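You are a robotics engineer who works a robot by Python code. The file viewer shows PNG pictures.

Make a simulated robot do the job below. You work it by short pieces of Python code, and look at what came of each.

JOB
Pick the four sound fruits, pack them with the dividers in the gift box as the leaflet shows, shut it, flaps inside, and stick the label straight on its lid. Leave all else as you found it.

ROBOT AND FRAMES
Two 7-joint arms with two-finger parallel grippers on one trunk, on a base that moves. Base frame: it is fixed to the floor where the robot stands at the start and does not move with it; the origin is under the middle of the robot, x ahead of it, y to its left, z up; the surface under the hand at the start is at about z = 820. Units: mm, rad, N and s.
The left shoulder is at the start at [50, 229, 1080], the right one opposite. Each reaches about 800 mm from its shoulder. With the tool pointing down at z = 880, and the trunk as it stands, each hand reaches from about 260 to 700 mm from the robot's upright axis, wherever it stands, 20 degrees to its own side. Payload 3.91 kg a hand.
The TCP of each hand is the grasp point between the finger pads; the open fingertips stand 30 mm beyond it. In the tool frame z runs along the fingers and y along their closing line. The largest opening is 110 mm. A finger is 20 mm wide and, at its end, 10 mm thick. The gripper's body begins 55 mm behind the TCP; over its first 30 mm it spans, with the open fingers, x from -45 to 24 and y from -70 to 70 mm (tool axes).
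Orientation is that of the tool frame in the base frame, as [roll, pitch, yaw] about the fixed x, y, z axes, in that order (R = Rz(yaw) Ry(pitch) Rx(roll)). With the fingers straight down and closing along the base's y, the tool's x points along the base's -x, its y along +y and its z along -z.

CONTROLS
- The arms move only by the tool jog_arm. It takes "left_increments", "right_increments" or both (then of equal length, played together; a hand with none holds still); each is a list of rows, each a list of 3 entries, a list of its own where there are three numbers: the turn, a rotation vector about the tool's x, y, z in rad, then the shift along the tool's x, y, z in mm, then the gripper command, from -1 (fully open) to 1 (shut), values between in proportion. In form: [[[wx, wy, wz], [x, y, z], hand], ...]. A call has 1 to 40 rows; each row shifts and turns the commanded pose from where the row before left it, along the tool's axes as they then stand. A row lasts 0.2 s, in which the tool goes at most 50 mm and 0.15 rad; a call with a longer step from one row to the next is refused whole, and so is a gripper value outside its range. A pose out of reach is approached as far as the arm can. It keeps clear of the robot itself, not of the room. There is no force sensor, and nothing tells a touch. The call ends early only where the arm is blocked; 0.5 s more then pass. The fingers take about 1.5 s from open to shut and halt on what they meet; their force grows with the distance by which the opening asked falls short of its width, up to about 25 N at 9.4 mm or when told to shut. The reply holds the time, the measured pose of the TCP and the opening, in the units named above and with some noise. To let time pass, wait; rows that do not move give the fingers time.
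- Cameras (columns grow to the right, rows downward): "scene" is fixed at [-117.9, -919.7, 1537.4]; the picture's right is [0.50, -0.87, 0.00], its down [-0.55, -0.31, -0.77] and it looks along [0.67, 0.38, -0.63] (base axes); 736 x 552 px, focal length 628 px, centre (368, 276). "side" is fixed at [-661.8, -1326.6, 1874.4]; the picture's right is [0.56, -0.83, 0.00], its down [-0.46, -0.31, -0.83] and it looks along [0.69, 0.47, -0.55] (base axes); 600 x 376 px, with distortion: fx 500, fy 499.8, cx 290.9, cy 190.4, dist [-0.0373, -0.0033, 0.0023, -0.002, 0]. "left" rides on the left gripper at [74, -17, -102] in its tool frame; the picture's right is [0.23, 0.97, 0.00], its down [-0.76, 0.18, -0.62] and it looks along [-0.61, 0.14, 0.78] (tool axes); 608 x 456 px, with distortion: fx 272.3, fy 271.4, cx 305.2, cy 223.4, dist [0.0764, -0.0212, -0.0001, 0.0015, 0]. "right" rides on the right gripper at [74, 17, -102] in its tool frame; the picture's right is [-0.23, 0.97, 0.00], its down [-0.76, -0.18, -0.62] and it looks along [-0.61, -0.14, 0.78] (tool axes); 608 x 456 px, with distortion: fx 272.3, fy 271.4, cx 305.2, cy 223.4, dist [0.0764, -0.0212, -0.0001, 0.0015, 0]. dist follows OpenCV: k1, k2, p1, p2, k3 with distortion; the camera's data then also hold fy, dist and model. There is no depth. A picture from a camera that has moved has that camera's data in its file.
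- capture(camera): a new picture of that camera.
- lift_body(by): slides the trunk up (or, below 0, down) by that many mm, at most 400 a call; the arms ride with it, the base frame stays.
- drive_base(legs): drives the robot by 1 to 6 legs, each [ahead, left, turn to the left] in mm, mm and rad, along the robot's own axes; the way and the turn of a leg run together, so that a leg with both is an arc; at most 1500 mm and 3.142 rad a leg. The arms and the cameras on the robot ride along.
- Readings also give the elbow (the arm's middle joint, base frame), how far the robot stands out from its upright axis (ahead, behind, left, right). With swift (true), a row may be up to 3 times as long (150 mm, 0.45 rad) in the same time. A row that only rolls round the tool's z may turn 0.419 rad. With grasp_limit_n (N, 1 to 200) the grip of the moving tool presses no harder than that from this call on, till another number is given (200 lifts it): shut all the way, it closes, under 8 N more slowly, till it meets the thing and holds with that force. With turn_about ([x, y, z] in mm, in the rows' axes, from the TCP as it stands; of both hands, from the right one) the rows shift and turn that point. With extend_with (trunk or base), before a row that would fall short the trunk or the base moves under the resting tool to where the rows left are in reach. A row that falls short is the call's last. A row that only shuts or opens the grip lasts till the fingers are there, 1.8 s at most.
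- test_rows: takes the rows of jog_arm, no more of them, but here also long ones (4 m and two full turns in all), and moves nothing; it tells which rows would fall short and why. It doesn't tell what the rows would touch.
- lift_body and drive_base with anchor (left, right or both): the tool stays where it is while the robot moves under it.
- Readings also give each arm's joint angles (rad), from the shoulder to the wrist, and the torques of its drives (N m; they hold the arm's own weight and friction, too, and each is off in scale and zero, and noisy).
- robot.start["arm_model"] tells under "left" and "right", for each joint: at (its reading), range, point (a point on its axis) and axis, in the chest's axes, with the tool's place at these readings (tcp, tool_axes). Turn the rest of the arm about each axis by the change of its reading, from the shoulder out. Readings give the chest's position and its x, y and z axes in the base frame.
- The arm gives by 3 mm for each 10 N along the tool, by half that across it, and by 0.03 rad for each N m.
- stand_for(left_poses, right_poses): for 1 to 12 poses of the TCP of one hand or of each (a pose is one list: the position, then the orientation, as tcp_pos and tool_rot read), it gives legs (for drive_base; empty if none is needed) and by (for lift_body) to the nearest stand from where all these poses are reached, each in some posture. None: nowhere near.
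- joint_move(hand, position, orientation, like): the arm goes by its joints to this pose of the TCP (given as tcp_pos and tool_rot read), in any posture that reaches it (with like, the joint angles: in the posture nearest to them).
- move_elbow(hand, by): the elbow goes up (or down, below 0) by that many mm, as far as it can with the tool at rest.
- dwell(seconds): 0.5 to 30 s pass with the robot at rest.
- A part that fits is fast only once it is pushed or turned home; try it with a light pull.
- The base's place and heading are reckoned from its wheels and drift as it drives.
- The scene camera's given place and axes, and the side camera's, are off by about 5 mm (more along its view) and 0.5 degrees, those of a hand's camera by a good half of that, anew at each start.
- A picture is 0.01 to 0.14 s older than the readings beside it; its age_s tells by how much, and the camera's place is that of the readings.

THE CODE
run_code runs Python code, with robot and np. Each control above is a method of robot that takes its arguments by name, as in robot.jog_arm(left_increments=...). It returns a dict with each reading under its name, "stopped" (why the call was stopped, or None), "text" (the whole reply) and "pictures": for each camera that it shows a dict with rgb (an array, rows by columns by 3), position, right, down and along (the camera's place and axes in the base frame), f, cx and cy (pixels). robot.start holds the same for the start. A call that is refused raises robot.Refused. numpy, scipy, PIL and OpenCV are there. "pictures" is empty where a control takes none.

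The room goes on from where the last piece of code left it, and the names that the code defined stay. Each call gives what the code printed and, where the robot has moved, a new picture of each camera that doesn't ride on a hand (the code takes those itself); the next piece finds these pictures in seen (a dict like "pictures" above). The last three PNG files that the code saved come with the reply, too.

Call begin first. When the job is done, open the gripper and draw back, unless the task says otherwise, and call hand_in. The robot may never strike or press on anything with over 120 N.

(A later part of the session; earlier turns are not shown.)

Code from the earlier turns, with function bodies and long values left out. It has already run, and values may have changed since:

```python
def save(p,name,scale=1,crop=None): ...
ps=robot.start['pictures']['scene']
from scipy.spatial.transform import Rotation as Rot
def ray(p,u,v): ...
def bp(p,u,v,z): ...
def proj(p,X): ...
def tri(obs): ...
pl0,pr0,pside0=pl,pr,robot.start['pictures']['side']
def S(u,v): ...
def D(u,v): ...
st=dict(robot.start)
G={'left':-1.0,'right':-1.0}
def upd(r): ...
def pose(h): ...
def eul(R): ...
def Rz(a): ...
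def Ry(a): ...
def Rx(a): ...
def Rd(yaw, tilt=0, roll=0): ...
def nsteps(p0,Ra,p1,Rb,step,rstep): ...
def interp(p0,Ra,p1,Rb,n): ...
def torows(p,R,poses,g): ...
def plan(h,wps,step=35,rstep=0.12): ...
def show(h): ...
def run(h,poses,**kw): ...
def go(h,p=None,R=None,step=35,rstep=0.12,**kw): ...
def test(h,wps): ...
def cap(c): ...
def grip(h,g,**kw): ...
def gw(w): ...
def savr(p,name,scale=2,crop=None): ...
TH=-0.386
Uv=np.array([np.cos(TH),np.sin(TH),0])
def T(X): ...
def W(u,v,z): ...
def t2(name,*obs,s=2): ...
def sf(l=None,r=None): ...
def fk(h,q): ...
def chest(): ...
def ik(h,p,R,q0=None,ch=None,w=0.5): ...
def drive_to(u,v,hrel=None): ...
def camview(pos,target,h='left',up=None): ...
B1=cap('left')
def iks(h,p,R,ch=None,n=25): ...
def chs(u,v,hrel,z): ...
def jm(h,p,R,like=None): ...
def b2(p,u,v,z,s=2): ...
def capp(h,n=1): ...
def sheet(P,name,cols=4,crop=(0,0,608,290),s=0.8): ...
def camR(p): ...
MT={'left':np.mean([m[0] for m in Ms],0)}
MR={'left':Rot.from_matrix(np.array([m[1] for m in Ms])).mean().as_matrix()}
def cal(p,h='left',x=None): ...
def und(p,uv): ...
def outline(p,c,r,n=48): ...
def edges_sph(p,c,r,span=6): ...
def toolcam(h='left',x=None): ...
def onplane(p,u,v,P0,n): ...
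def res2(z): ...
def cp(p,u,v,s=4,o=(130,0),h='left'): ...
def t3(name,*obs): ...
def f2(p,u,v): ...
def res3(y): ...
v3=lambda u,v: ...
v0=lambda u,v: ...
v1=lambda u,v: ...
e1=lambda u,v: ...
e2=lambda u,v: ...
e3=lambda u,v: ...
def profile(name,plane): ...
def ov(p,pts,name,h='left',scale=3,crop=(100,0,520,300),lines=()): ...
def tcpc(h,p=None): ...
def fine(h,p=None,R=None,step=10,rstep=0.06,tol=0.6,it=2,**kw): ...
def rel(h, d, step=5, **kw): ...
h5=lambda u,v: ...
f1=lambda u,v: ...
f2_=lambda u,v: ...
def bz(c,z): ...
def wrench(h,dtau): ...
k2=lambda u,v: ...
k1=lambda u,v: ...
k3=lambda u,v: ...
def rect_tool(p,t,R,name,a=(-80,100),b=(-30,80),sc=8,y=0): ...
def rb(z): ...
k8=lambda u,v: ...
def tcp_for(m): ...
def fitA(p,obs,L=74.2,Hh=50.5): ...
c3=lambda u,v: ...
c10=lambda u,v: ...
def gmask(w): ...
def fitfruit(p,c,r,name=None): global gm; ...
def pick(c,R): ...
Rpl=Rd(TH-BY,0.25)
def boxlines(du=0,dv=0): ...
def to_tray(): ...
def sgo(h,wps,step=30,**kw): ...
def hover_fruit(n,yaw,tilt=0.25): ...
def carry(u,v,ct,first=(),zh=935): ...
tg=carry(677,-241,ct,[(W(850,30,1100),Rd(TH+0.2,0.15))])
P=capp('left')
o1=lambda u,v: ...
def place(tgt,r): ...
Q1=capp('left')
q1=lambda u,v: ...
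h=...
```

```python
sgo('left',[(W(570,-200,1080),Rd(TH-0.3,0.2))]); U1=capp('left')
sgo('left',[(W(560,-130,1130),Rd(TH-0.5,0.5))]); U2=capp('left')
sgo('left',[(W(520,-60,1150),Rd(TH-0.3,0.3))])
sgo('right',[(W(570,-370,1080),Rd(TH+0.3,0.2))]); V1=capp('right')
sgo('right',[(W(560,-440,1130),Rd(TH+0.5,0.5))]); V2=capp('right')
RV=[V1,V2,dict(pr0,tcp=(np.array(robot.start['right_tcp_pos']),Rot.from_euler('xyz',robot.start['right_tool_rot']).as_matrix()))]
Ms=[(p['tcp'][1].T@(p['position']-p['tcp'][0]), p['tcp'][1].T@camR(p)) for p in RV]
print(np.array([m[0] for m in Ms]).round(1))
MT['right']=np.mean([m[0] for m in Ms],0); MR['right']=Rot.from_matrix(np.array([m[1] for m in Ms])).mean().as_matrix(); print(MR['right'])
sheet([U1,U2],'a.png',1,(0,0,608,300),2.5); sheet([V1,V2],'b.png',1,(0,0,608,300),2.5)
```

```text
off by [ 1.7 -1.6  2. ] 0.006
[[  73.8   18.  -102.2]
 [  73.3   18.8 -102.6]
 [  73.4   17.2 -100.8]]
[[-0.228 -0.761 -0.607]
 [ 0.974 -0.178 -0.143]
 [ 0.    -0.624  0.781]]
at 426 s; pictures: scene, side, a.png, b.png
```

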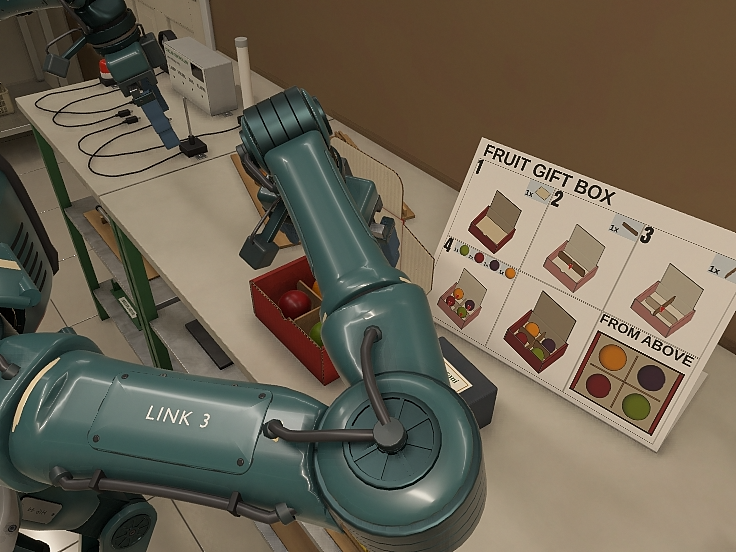

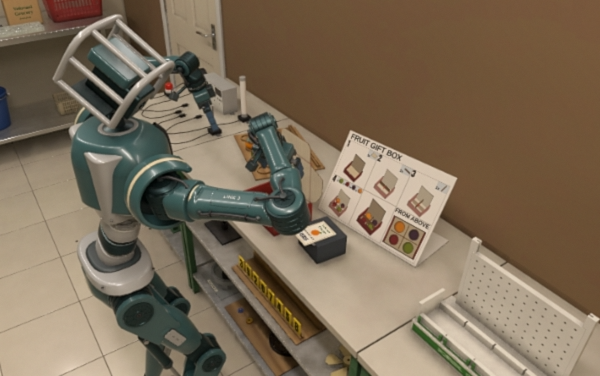

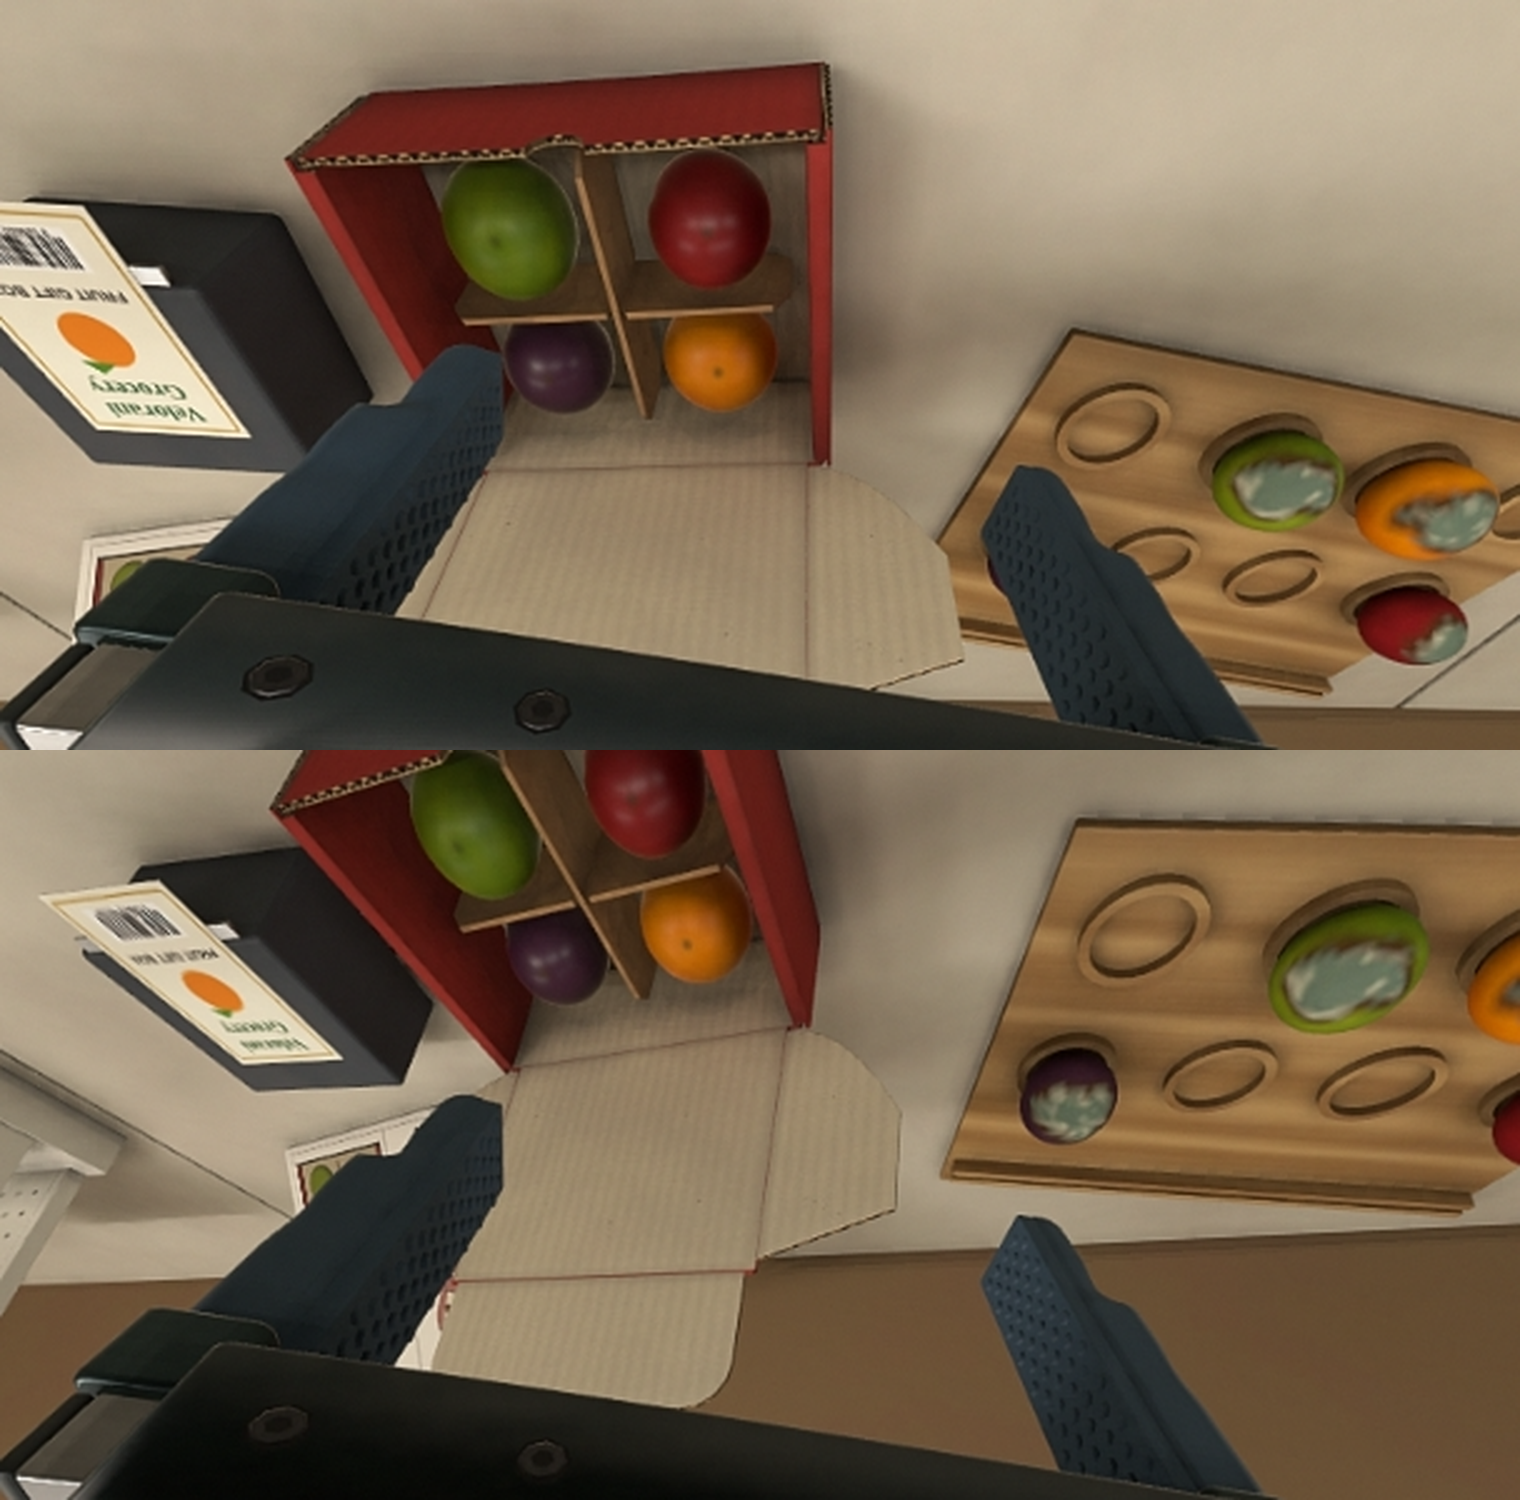

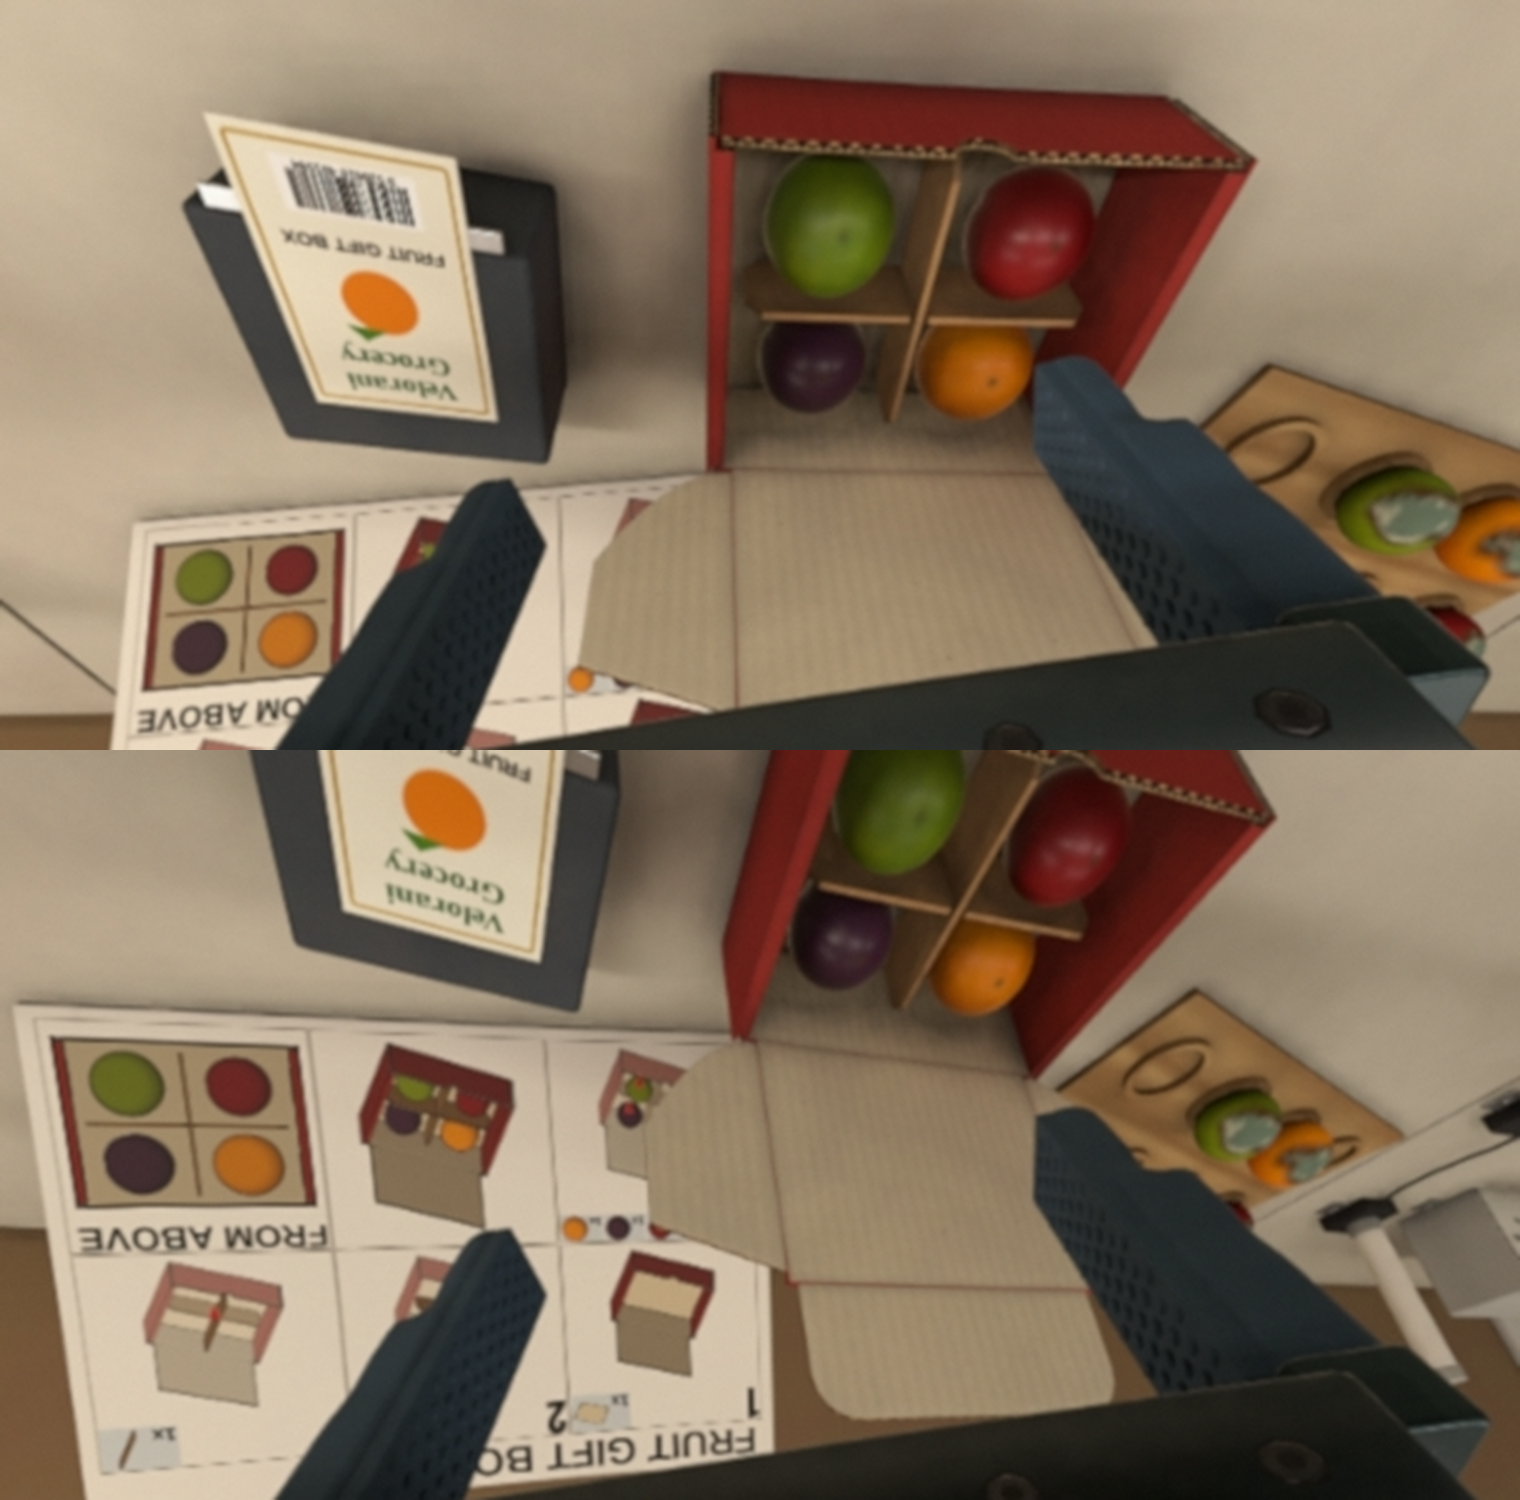

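```python
u1=lambda u,v: cp(U1,u,v,2.5,(0,0)); u2=lambda u,v: cp(U2,u,v-750,2.5,(0,0))
w1=lambda u,v: cp(V1,u,v,2.5,(0,0),'right'); w2=lambda u,v: cp(V2,u,v-750,2.5,(0,0),'right')
FRo=t3('rim FR outer',u1(285,159),u2(269,812),w1(709,137))
FLo=t3('rim FL outer',u1(833,140),w1(1257,160),w2(1276,819))
hR=t3('hinge R crease',u1(485,474),u2(515,1071),w1(731,472),w2(755,1042))
hL=t3('hinge L crease',u1(807,465),u2(787,1029),w2(1026,1077))
t3('lid top R',u2(455,1281),w2(790,1281))
t3('flap L tip top',u1(964,660),u2(896,1210))
t3('flap L tip low',u1(947,555),u2(902,1110))
t3('flap R tip top',w1(579,666),w2(650,1230))
t3('A R end',u1(464,322),u2(462,928),w1(762,316),w2(820,886))
t3('A L end',u1(773,308),u2(721,868),w1(1075,323),w2(1082,935))
t3('label FL',u1(83,206),u2(162,881),w1(458,158))
t3('label FR',u2(39,897),w1(204,112))
t3('label BL',u1(251,437),u2(343,1060),w1(499,421),w2(542,962))
t3('label BR',u1(98,431),u2(244,1065),w1(317,402),w2(343,910))
t3('disp BR',u1(95,461),u2(249,1090),w1(287,436),w2(296,945))
t3('disp BL',u2(403,1083),w1(549,463),w2(579,1011))
t3('leaf bottom R',u1(82,540),u2(286,1150),w1(132,522),w2(15,1003))
print(T(bp(*w2(775,1448),1085)), T(bp(*cp(B1,815,556,2,(0,0)),1085)),t3('leaf TL',(ps,482,137),w2(775,1448)))
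for nm,c in dict(FR=u1(285,159),FL=u1(833,140),FRr=w1(709,137),FLr=w1(1257,160)).items(): print(nm,bz(c,896))
```

```text
rim FR outer T [ 567.3 -382.1  894.7] [2.2, 0.9, 2.0]
rim FL outer T [ 567.7 -180.6  894.2] [0.3, 0.9, 0.7]
hinge R crease T [ 719.8 -368.8  898.4] [2.3, 2.1, 2.4, 0.9]
hinge L crease T [ 717.3 -192.7  898. ] [1.2, 0.8, 1.7]
lid top R T [ 721.5 -367.2 1044. ] [1.4, 1.4]
flap L tip top T [ 714.8 -129.1 1017.7] [0.2, 0.2]
flap L tip low T [ 714.2 -128.7  962.8] [0.2, 0.2]
flap R tip top T [ 726.  -431.9 1017.6] [1.2, 1.2]
A R end T [ 645.9 -356.1  872.3] [1.9, 1.8, 2.3, 1.5]
A L end T [ 643.4 -207.1  872.9] [1.9, 0.7, 1.8, 0.7]
label FL T [ 581.2 -470.5  894. ] [1.5, 0.2, 1.7]
label FR T [ 575.1 -548.4  894. ] [1.0, 1.0]
label BL T [ 694.  -480.6  896.6] [2.1, 0.8, 2.1, 0.8]
label BR T [ 689.1 -558.9  894.8] [1.4, 1.3, 2.3, 0.5]
disp BR T [ 710.4 -580.9  894.3] [2.6, 2.2, 2.3, 1.1]
disp BL T [ 723.  -462.7  893.1] [2.0, 1.9, 0.2]
leaf bottom R T [ 850.6 -758.   823.2] [0.9, 1.9, 3.4, 1.1]
leaf TL T [ 922.8 -311.6 1085.4] [5.1, 5.1]
[ 907.1 -320.5 1085. ] [ 926.3 -312.6 1085. ] [ 737.567 -636.09  1085.43 ]
FR [ 564.9 -379.5  896. ]
FL [ 566.8 -180.5  896. ]
FRr [ 569.  -382.3  896. ]
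FLr [ 567.2 -182.9  896. ]
at 426 s; pictures: none, as the robot has not moved
```

```python
BX=dict(u=718.5,v=-280.5,z=897.5,yaw=0.0)
def boxframe():
    R=Rz(TH+BX['yaw']); return W(BX['u'],BX['v'],BX['z']),R   # x: away from the robot, y: left
def flap_pose(h,al,phi,d=38,s=112,tilt=0.45,zg=18,back=0,off=0):
    # al: fold of the side flap (0 = in the lid's plane), phi: lid's tilt forward from upright
    sg=1 if h=='left' else -1
    O,Rb=boxframe(); Rl=Ry(-phi); Rf=Rz(sg*al)
    Rt=Rd(-sg*np.pi/2,tilt)
    g=np.array([off,sg*d,s])-(zg+back)*Rt[:,2]
    p=np.array([0,sg*88.,0])+Rf@g
    return O+Rb@Rl@p, Rb@Rl@Rf@Rt
print(T(flap_pose('left',0,0)[0]),T(flap_pose('left',1.57,0)[0]),T(flap_pose('left',1.57,0.87)[0]),flap_pose('left',1.57,0.87)[1][:,2])
for h in ('left','right'):
  for seed in ([1.9,0.6,-1.5,1.5,-1.2,1.5,-2.8],[1.9,0.6,-1.5,1.5,1.9,-1.5,0.3]):
    q=np.array(seed); print(h)
    for al,phi in [(0,0),(0.8,0),(1.6,0),(1.9,0),(1.6,0.45),(1.6,0.9)]:
        q,e,pts=ik(h,*flap_pose(h,al,phi),q); print('  ',al,phi,q.round(2),round(e,1),T(pts[3]),T(pts[5]))
```

```text
[ 718.5 -146.7 1025.7] [ 672.7 -192.5 1025.7] [ 591.  -192.5  945.1] [ 0.897 -0.365 -0.248]
left
   0 0 [ 2.14  0.43 -2.54  1.79 -1.8   0.23 -2.97] 116.4 [ 428.7   76.3 1340. ] [ 588.9  -92.5 1149.6]
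   0.8 0 [ 1.95  0.56 -2.11  1.63 -1.33  0.79 -2.97] 0.0 [ 433.7  108.2 1290. ] [ 626.3 -103.  1196.8]
   1.6 0 [ 2.05  0.31 -2.2   1.69 -1.63  0.95 -1.74] 0.0 [ 451.7   36.8 1326.8] [ 590.1 -196.3 1196.8]
   1.9 0 [ 2.04  0.18 -2.2   1.6  -1.57  1.08 -1.46] 0.0 [ 460.1   -1.  1328.5] [ 596.9 -234.  1196.8]
   1.6 0.45 [ 1.94  0.32 -2.27  2.1  -2.51  1.22 -0.98] 0.0 [ 463.    41.2 1295.3] [ 472.7 -196.2 1111.1]
   1.6 0.9 [ 1.75 -0.03 -2.54  2.07 -2.83  1.74 -0.49] 16.7 [ 489.6  -60.2 1238.1] [ 405.4 -214.6  994.3]
left
   0 0 [ 1.52  0.5  -1.47  1.13  1.87 -1.36 -1.  ] 0.0 [ 459.7   88.6 1185.8] [ 718.5  -64.  1196.8]
   0.8 0 [ 1.5   0.65 -1.49  1.63  1.44 -1.18  0.19] 0.0 [ 435.6  129.  1183.7] [ 626.3 -103.  1196.8]
   1.6 0 [ 1.52  0.46 -1.51  1.69  1.1  -1.46  1.25] 0.0 [ 465.1   77.  1185.7] [ 590.  -196.3 1196.8]
   1.9 0 [ 1.52  0.33 -1.52  1.6   1.08 -1.6   1.55] 0.0 [ 478.3   42.  1186.4] [ 596.9 -234.  1196.8]
   1.6 0.45 [ 1.43  0.54 -1.73  2.1   0.44 -1.49  1.7 ] 0.0 [ 450.7  100.1 1156.9] [ 472.7 -196.2 1111.1]
   1.6 0.9 [ 1.24  0.46 -2.04  2.08 -0.31 -1.7   1.99] 0.0 [ 445.2   79.  1096.8] [ 404.2 -196.2  982.9]
right
   0 0 [ 2.15  0.52 -2.54  1.83 -1.81  0.28 -2.97] 114.6 [ 436.8 -644.  1336.7] [ 592.3 -465.1 1151.7]
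   0.8 0 [ 2.07  0.59 -2.28  1.69 -1.26  0.7  -2.97] 0.0 [ 438.2 -660.9 1314.5] [ 626.3 -458.  1196.8]
   1.6 0 [ 2.18  0.29 -2.39  1.75 -1.54  0.81 -1.7 ] 0.0 [ 450.9 -574.9 1360.7] [ 590.1 -364.7 1196.8]
   1.9 0 [ 2.17  0.16 -2.38  1.66 -1.46  0.93 -1.43] 0.0 [ 457.5 -536.2 1361.7] [ 596.9 -326.9 1196.8]
   1.6 0.45 [ 2.04  0.3  -2.39  2.15 -2.5   1.18 -0.85] 0.0 [ 470.3 -579.  1322.2] [ 472.7 -364.7 1111.2]
   1.6 0.9 [ 1.73  0.04 -2.54  2.11 -2.83  1.78 -0.49] 18.9 [ 502.7 -498.7 1234.1] [ 405.5 -343.7  995.4]
right
   0 0 [ 1.51  0.6  -1.48  1.21  1.87 -1.35 -0.97] 0.0 [ 464.9 -658.4 1186.4] [ 718.4 -496.9 1196.8]
   0.8 0 [ 1.5   0.74 -1.48  1.69  1.43 -1.18  0.22] 0.0 [ 441.1 -694.6 1184.3] [ 626.3 -458.  1196.8]
   1.6 0 [ 1.51  0.54 -1.51  1.75  1.1  -1.48  1.28] 0.0 [ 473.5 -641.7 1185.1] [ 590.  -364.7 1196.8]
   1.9 0 [ 1.52  0.42 -1.51  1.66  1.07 -1.62  1.57] 0.0 [ 487.8 -606.9 1185.3] [ 596.9 -326.9 1196.8]
   1.6 0.45 [ 1.42  0.61 -1.73  2.15  0.43 -1.52  1.72] 0.0 [ 459.9 -661.7 1156.4] [ 472.7 -364.7 1111.1]
   1.6 0.9 [ 1.22  0.52 -2.04  2.12 -0.33 -1.73  1.99] 0.0 [ 455.7 -638.5 1096.2] [ 404.2 -364.7  982.9]
at 426 s; pictures: none, as the robot has not moved
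```

```python
for h,v in (('left',-40),('right',-520)):
    p_=W(480,v,1220); R_=Rd(TH,0.3)
    sgo(h,[(p_,R_)])
    q,e,pts=ik(h,p_,R_,[1.6,0.9,-1.4,2.1,1.6,-1.6,1.3]); print(q,e,T(pts[3]))
    try: jm(h,p_,R_,q)
    except robot.Refused as ex: print(h,ex); show(h)
```

```text
off by [-1.2 -2.9 -0.8] 0.006
[ 1.92   1.04  -1.174  2.189  1.86  -1.902  1.178] 0.0006119951289665254 [ 334.3  213.  1266.2]
left pos [ 428.6 -216.8 1221. ] z [ 0.277 -0.113 -0.954] y [0.378 0.926 0.001] w 109.6 q [ 1.88  1.02 -1.12  2.18  1.86 -1.93  1.18] chest 1196.5
[ 1.928  1.115 -1.156  2.221  1.884 -1.928  1.192] 0.000669515572442642 [ 341.1 -772.1 1260.1]
right pos [ 250.6 -662.6 1220.1] z [ 0.272 -0.111 -0.956] y [ 0.377  0.926 -0.001] w 109.9 q [ 1.94  1.11 -1.17  2.22  1.89 -1.92  1.19] chest 1198.8
at 440 s; pictures: scene, side
```

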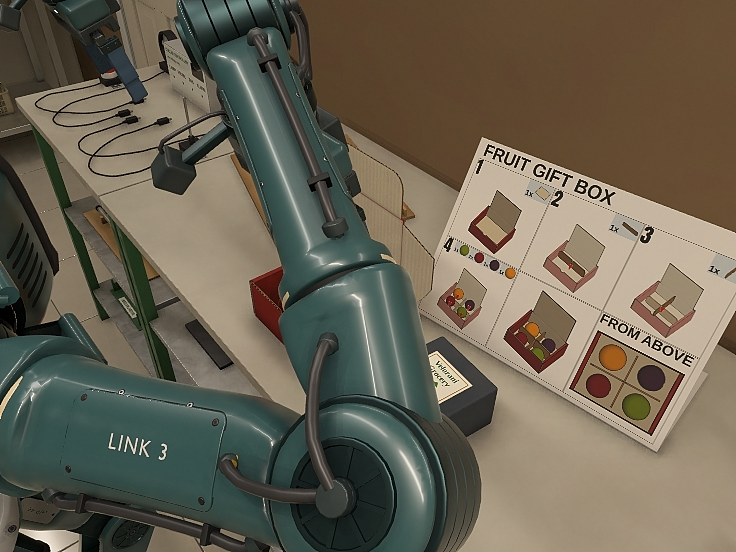

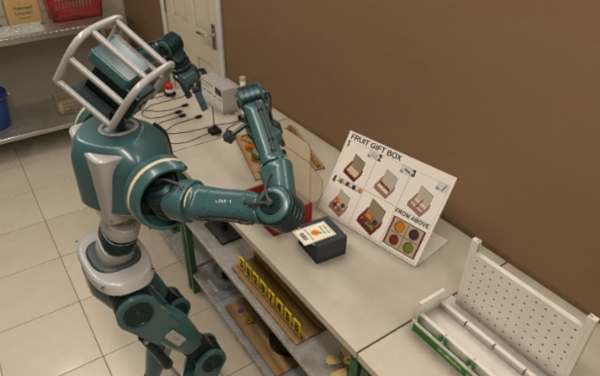

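```python
sgo('right',[(W(520,-620,1080),Rd(TH,0.7)),(W(500,-680,950),Rd(TH,1.2))]); show('right'); print(T(st['right_elbow']))
upd(robot.move_elbow(hand='right',by=-200)); show('right'); print(T(st['right_elbow']))
G['left']=gw(36)
p_,R_=flap_pose('left',0,0,back=60)
sgo('left',[(W(640,-60,1170),Rd(TH-0.9,0.4)),(p_,R_)]); fine('left',p_,R_,it=0); show('left')
P=capp('left'); Y1=P
def flaplines(h,al,phi):
    sg=1 if h=='left' else -1
    O,Rb=boxframe(); f=lambda d,s: O+Rb@Ry(-phi)@(np.array([0,sg*88.,0])+Rz(sg*al)@np.array([0,sg*d,s]))
    return [(f(0,146),f(63.5,119)),(f(63.5,119),f(63.5,63)),(f(0,0),f(0,146))]
ov(P,[],'a.png',lines=flaplines('left',0,0))
```

```text
Traceback (most recent call last):
  File "code73", line 2, in <module>
    sgo('right',[(W(520,-620,1080),Rd(TH,0.7)),(W(500,-680,950),Rd(TH,1.2))]); show('right'); print(T(st['right_elbow']))
    ~~~^^^^^^^^^^^^^^^^^^^^^^^^^^^^^^^^^^^^^^^^^^^^^^^^^^^^^^^^^^^^^^^^^^^^^^
  File "code60", line 8, in sgo
    if 'every row' not in tx: raise Exception(tx)
                              ^^^^^^^^^^^^^^^^^^^
Exception: right hand would fall short: row 2 (row 2: joint 4 at its end (1 is at the shoulder); short by 121.0 mm and 0.401 rad; another posture of the arm reaches the last pose; with extend_with the robot looks for a place from which the rows are in reach)
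at 440 s; pictures: scene, side
```

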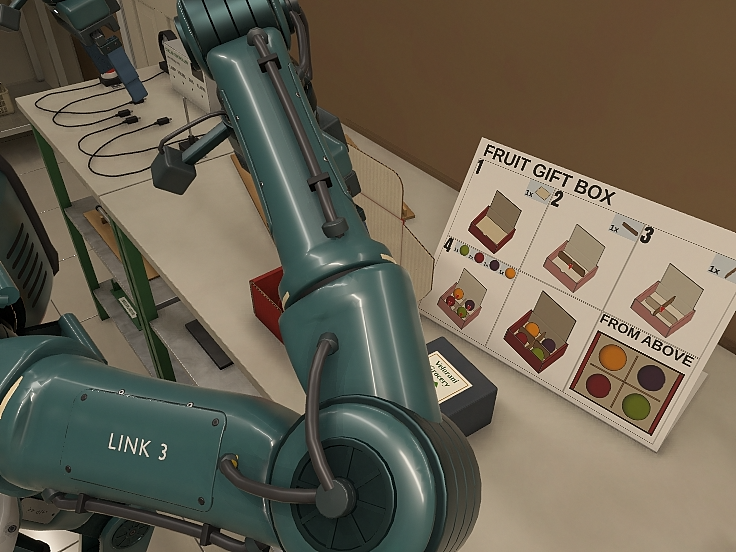

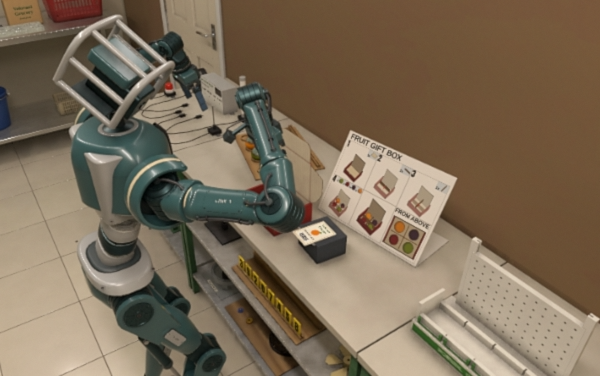

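```python
sgo('right',[(W(540,-420,1090),Rd(TH+0.7,0.6))]); show('right')
G['left']=gw(36)
p_,R_=flap_pose('left',0,0,back=60)
sgo('left',[(W(640,-60,1170),Rd(TH-0.9,0.4)),(p_,R_)]); fine('left',p_,R_,it=0); show('left')
P=capp('left'); Y1=P
def flaplines(h,al,phi):
    sg=1 if h=='left' else -1
    O,Rb=boxframe(); f=lambda d,s: O+Rb@Ry(-phi)@(np.array([0,sg*88.,0])+Rz(sg*al)@np.array([0,sg*d,s]))
    return [(f(0,146),f(63.5,119)),(f(63.5,119),f(63.5,63)),(f(0,0),f(0,146))]
ov(P,[],'a.png',lines=flaplines('left',0,0))
ov(capp('right'),[],'b.png',h='right',lines=flaplines('left',0,0),crop=(0,0,608,310),scale=2)
```

```text
right pos [ 340.6 -592.2 1089.4] z [ 0.54   0.169 -0.825] y [-0.308  0.951 -0.006] w 109.9 q [ 1.5   1.09 -1.3   2.37  1.35 -1.25  0.63] chest 1198.8
fine err T [0.6 0.7 0.1] [-0.001  0.004 -0.005] k 0
left pos [ 620.4 -382.2 1080. ] z [-0.162 -0.402 -0.901] y [ 0.928 -0.372 -0.001] w 38.0 q [ 1.5   0.5  -1.23  1.1   1.75 -1.57 -0.99] chest 1198.0
at 448 s; pictures: scene, side, a.png, b.png
```

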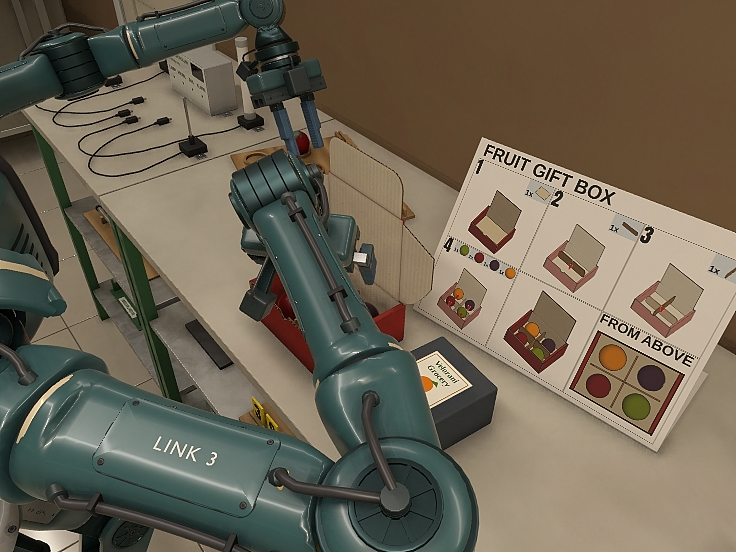

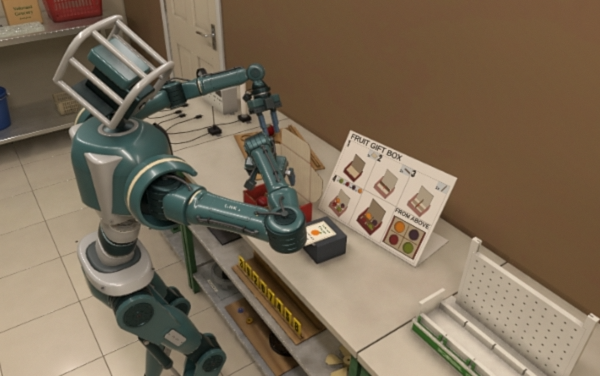

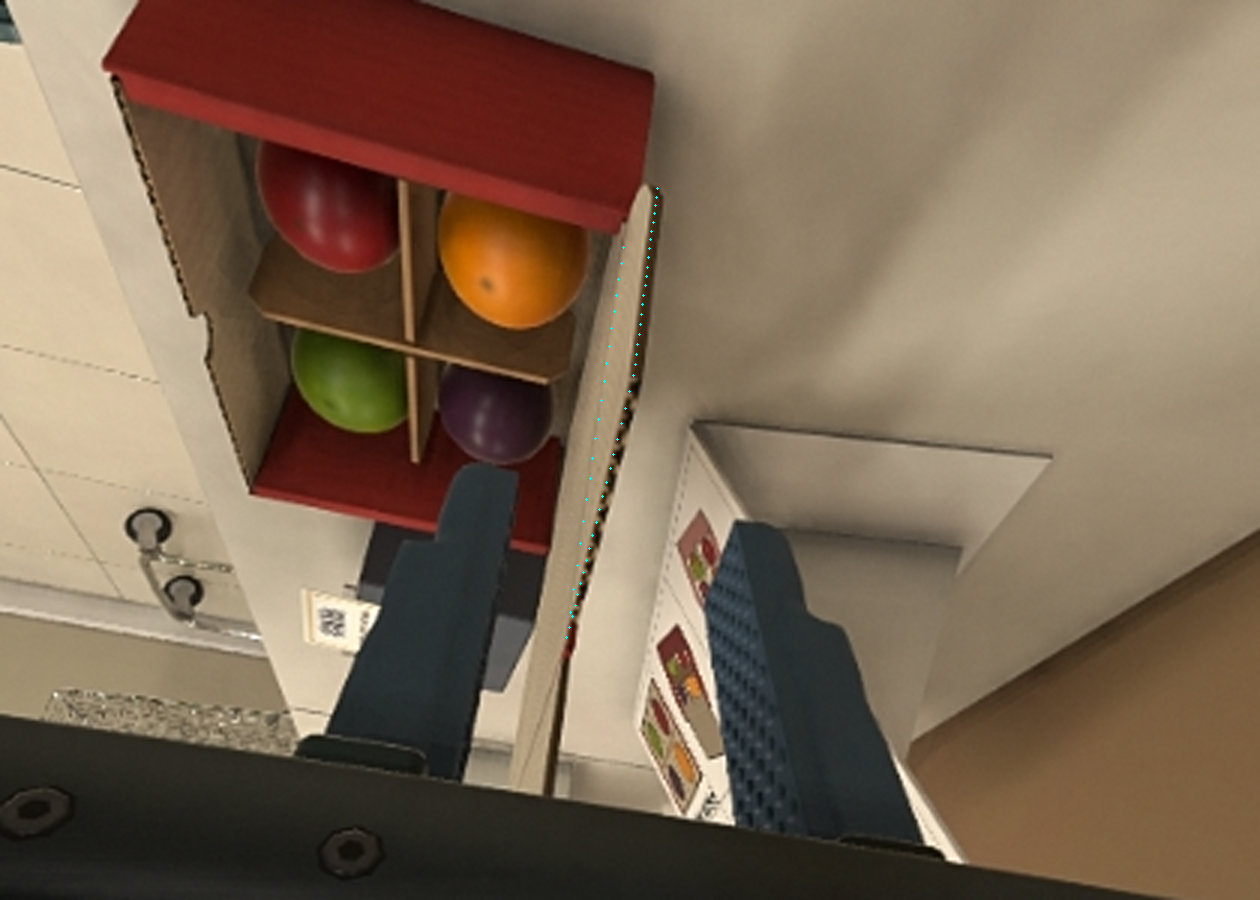

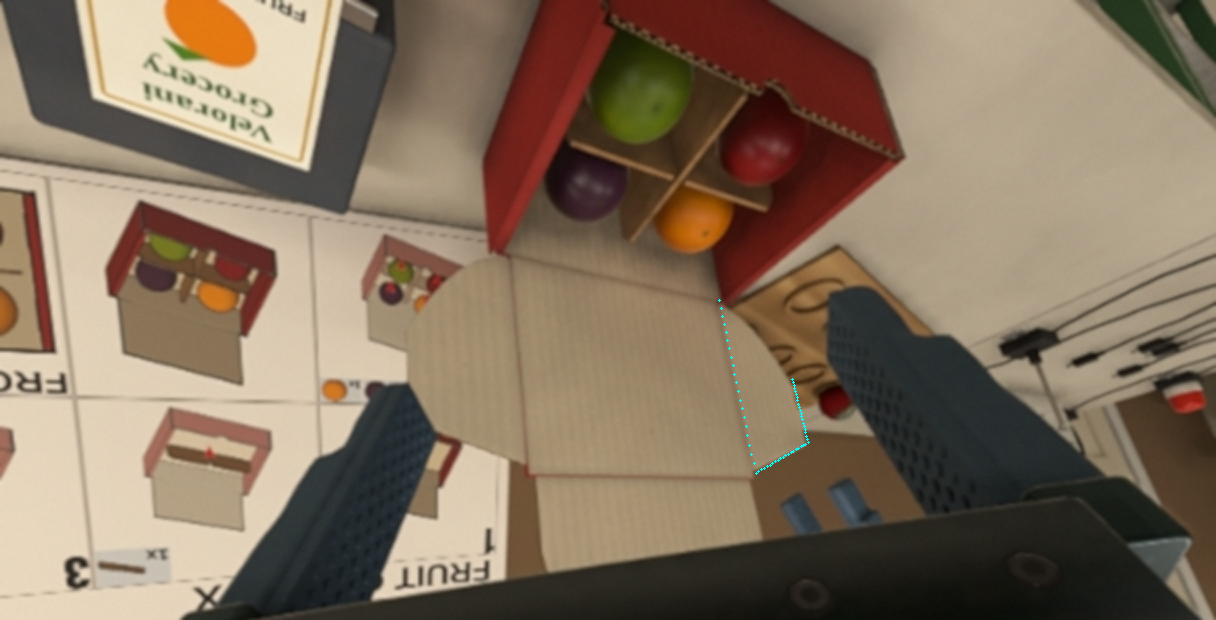

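```python
CMD={}
def sync(h): CMD[h]=tcpc(h)
def play(paths,**kw):
    # paths: {hand:[poses]}; rows are built from my record of the commanded pose
    args={}
    for h,ps_ in paths.items():
        args[h+'_increments']=torows(*CMD[h],ps_,G[h])+[[[0,0,0],[0,0,0],G[h]]]
    n=len(next(iter(args.values())))
    for i in range(0,n,40):
        r=upd(robot.jog_arm(**{k:v[i:i+40] for k,v in args.items()},**kw))
        if r.get('stopped'): break
    for h,ps_ in paths.items():
        CMD[h]=ps_[-1]; p,R=tcpc(h); print(h,'err',T(p-ps_[-1][0]),Rot.from_matrix(ps_[-1][1].T@R).as_rotvec().round(3),'w',st[h+'_grip_width'],'tq',st[h+'_joint torques'])
    return r
def both(name='a.png',crop=(40,0,570,300),s=1.7):
    a,b=capp('left'),cap('right'); sheet([a,b],name,2,crop,s); return a,b
fine('left',*flap_pose('left',0,0),step=12,it=1); CMD['left']=flap_pose('left',0,0)
grip('left',gw(10),grasp_limit_n=8); grip('left',1.0,grasp_limit_n=8); print(st['left_grip_width'],st['left_joint torques'])
play({'left':[flap_pose('left',a,0) for a in np.linspace(0,0.8,11)[1:]]}); both('a.png')
play({'left':[flap_pose('left',a,0) for a in np.linspace(0.8,1.57,11)[1:]]}); both('b.png')
```

```text
fine err T [ 0.5 -1.  -0.4] [0.004 0.004 0.003] k 1
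3.0 [15.43, 0.34, 5.41, -0.29, 0.34, 0.1, 0.0]
left err [ 0.2  1.1 -1. ] [0.002 0.003 0.   ] w 3.1 tq [13.84, -0.15, 6.1, -0.88, -0.15, 0.45, 0.1]
left err [ 0.8  0.6 -1.1] [0.004 0.001 0.004] w 3.1 tq [12.29, 0.96, 5.39, -1.86, -0.37, -0.22, 0.12]
at 458 s; pictures: scene, side, a.png, b.png
```

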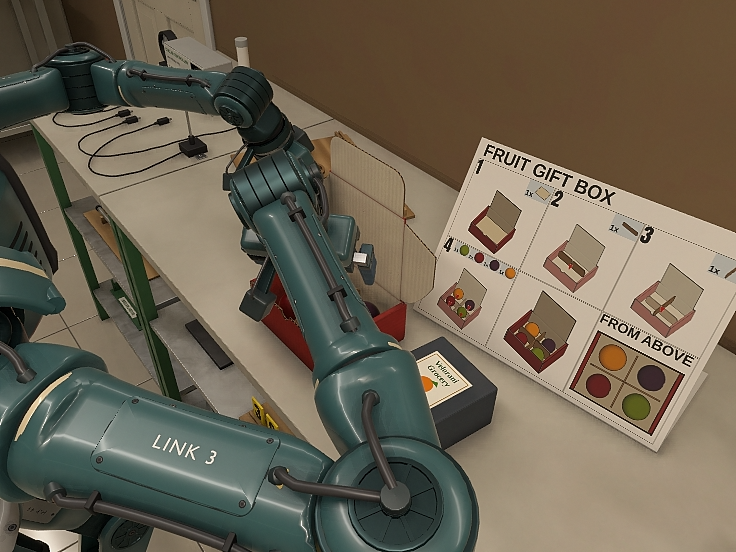

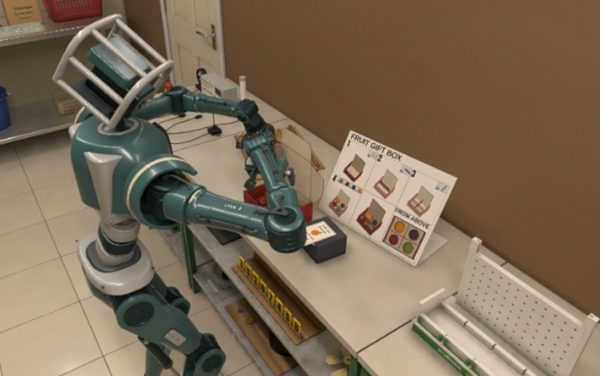

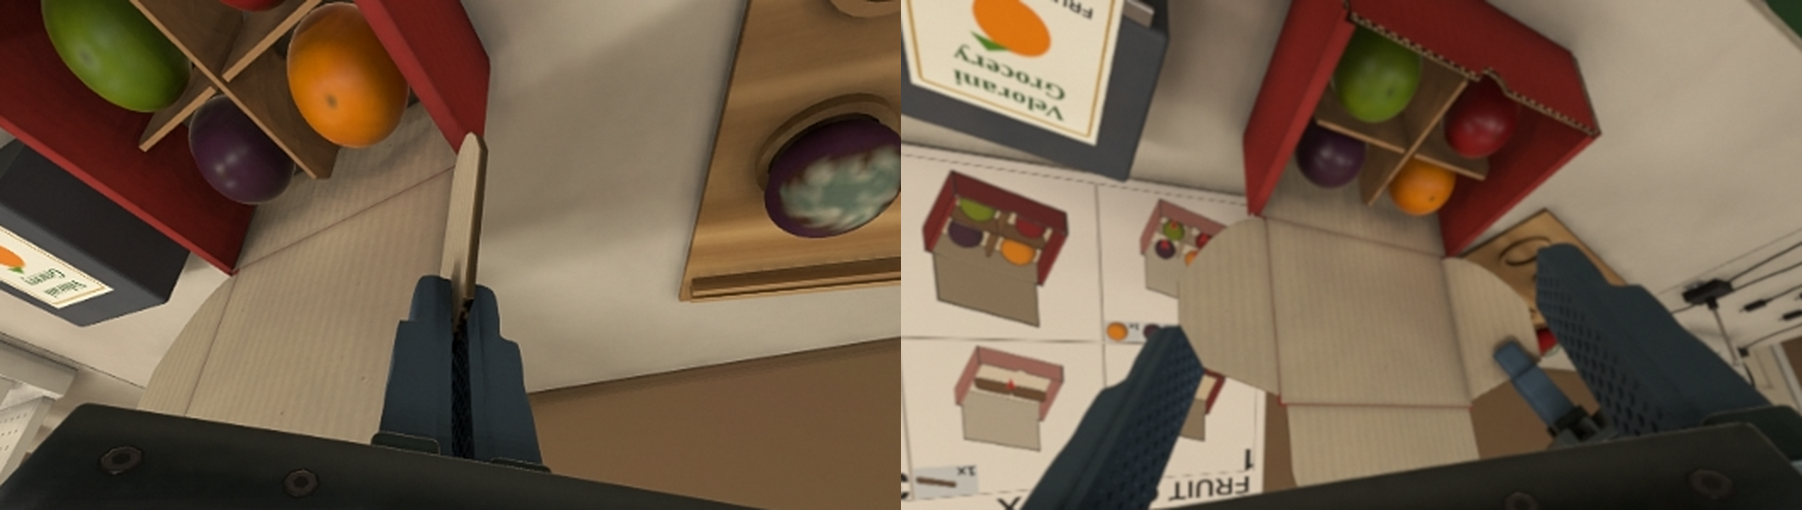

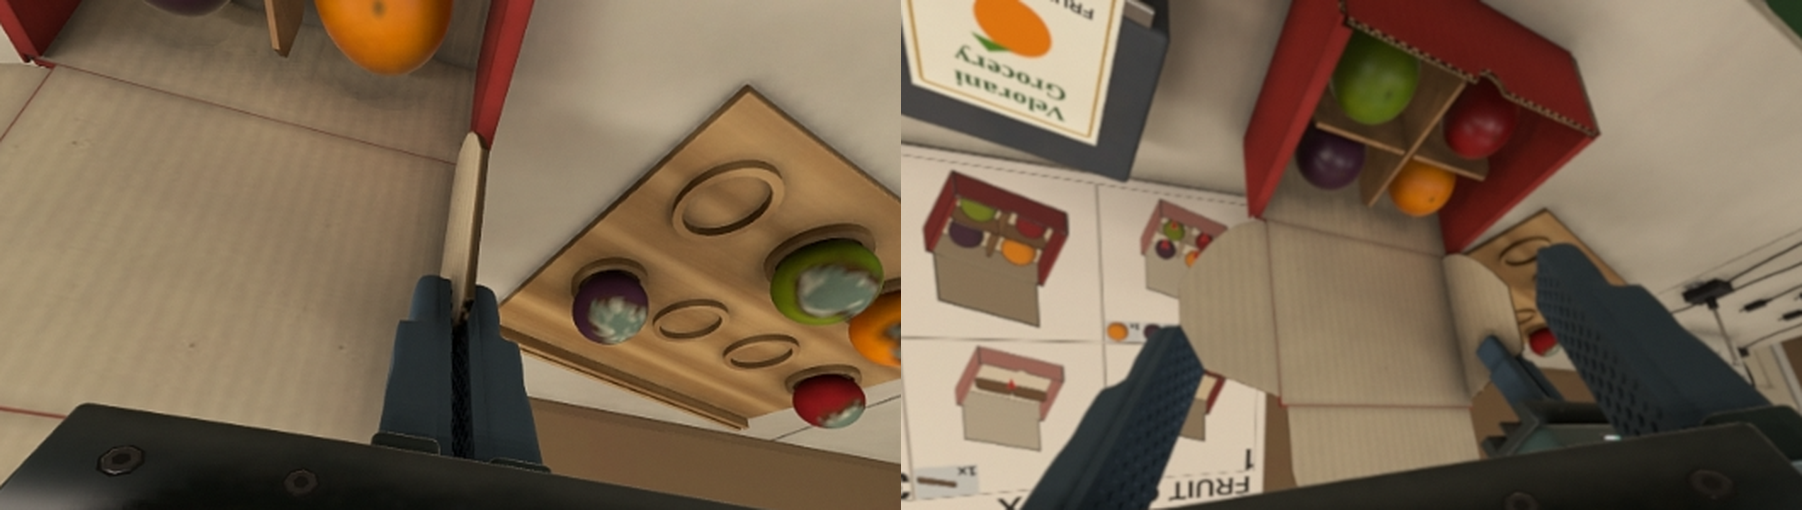

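```python
S_=[]
for w in (14,30,50):
    grip('left',gw(w)); upd(robot.dwell(seconds=1)); S_+= [capp('left'),cap('right')]
sheet(S_,'a.png',2,(140,0,520,280),1.8)
```

```text
at 465 s; pictures: scene, side, a.png
```

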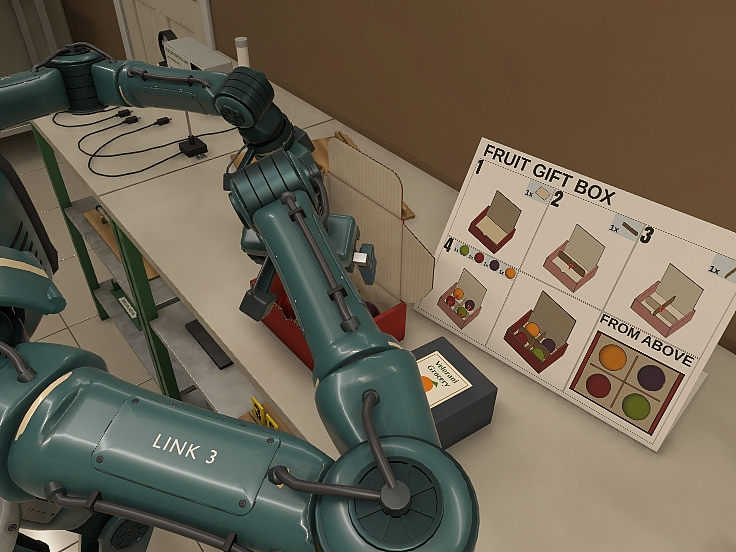

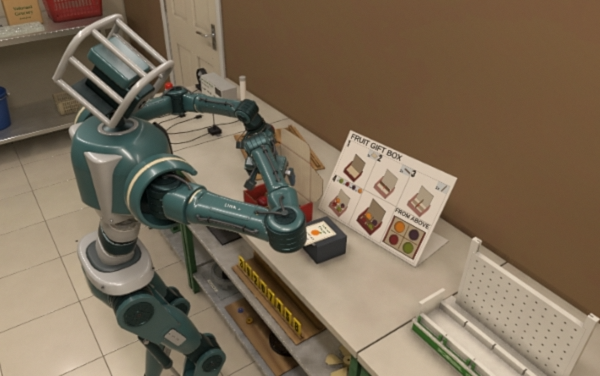

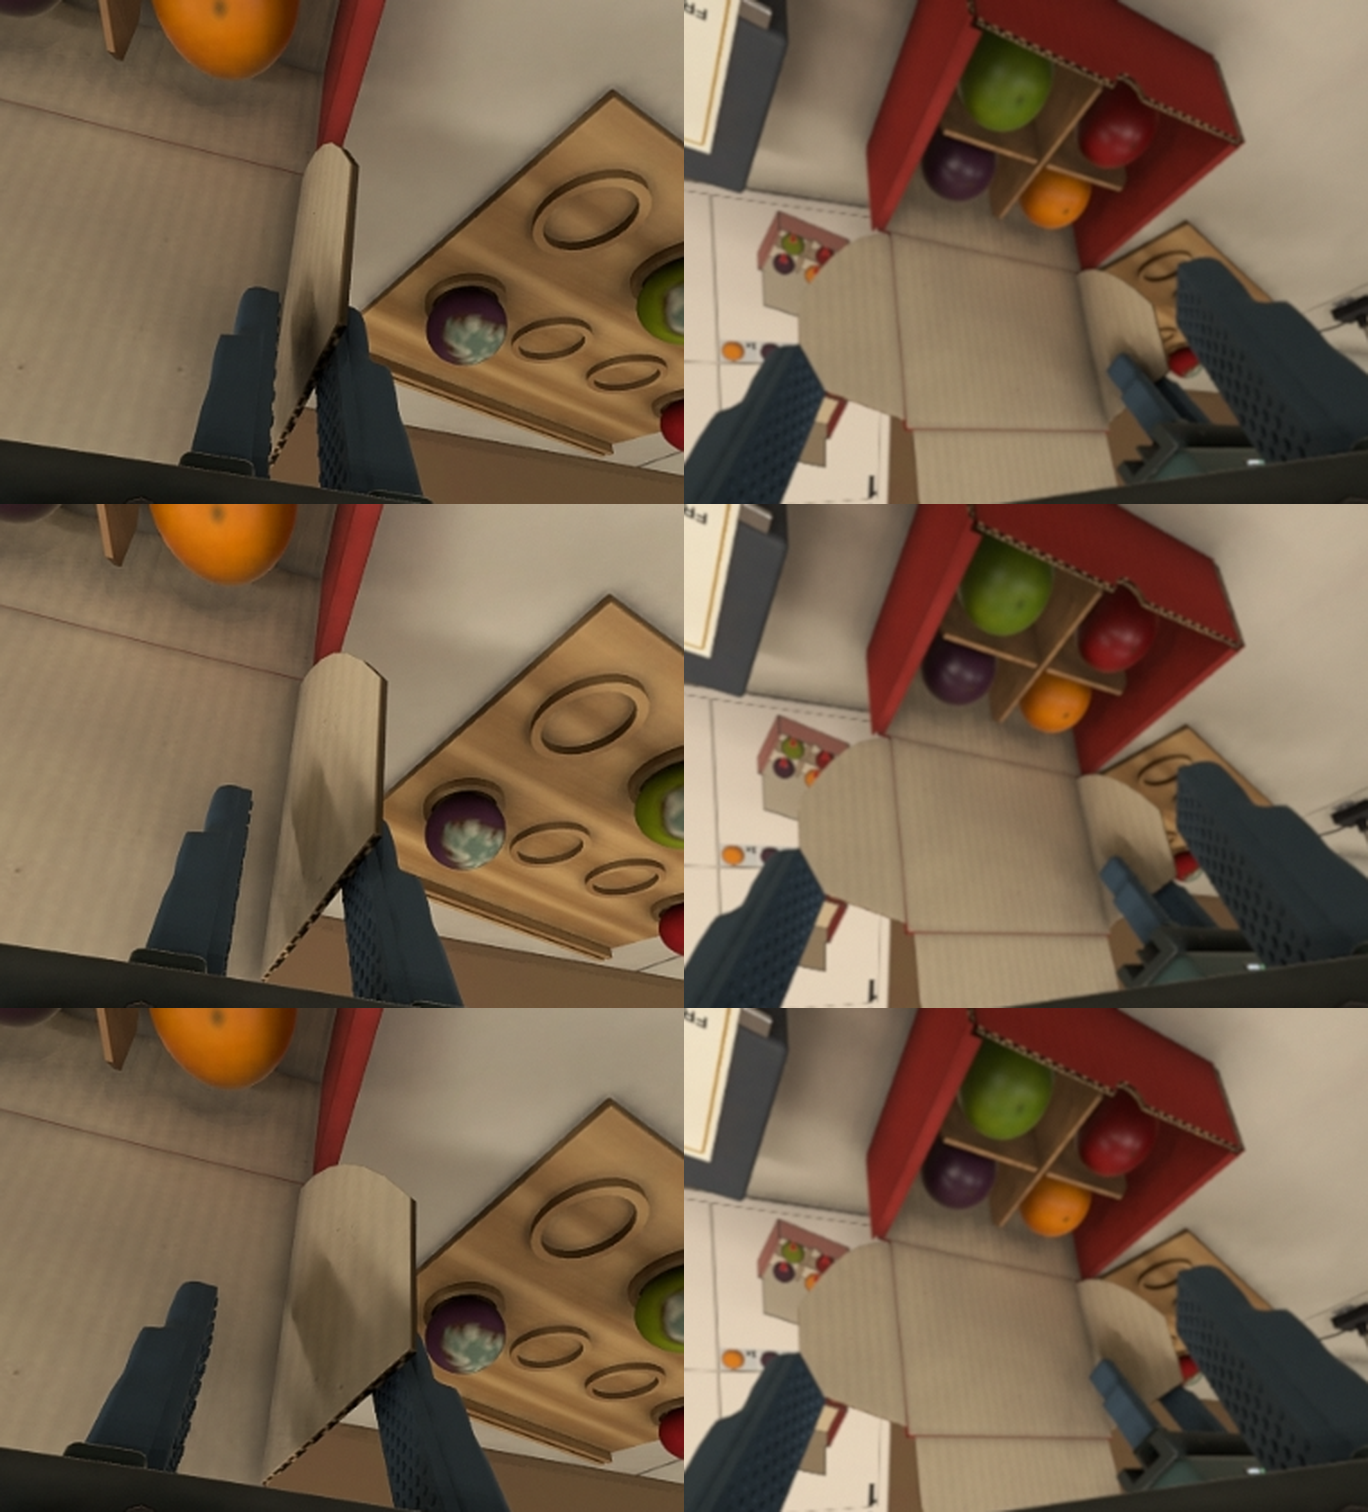

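```python
S_=[]
for w in (70,90):
    grip('left',gw(w)); upd(robot.dwell(seconds=1)); S_+= [capp('left'),cap('right')]
sheet(S_,'a.png',2,(140,0,520,280),2)
```

```text
at 470 s; pictures: scene, side, a.png
```

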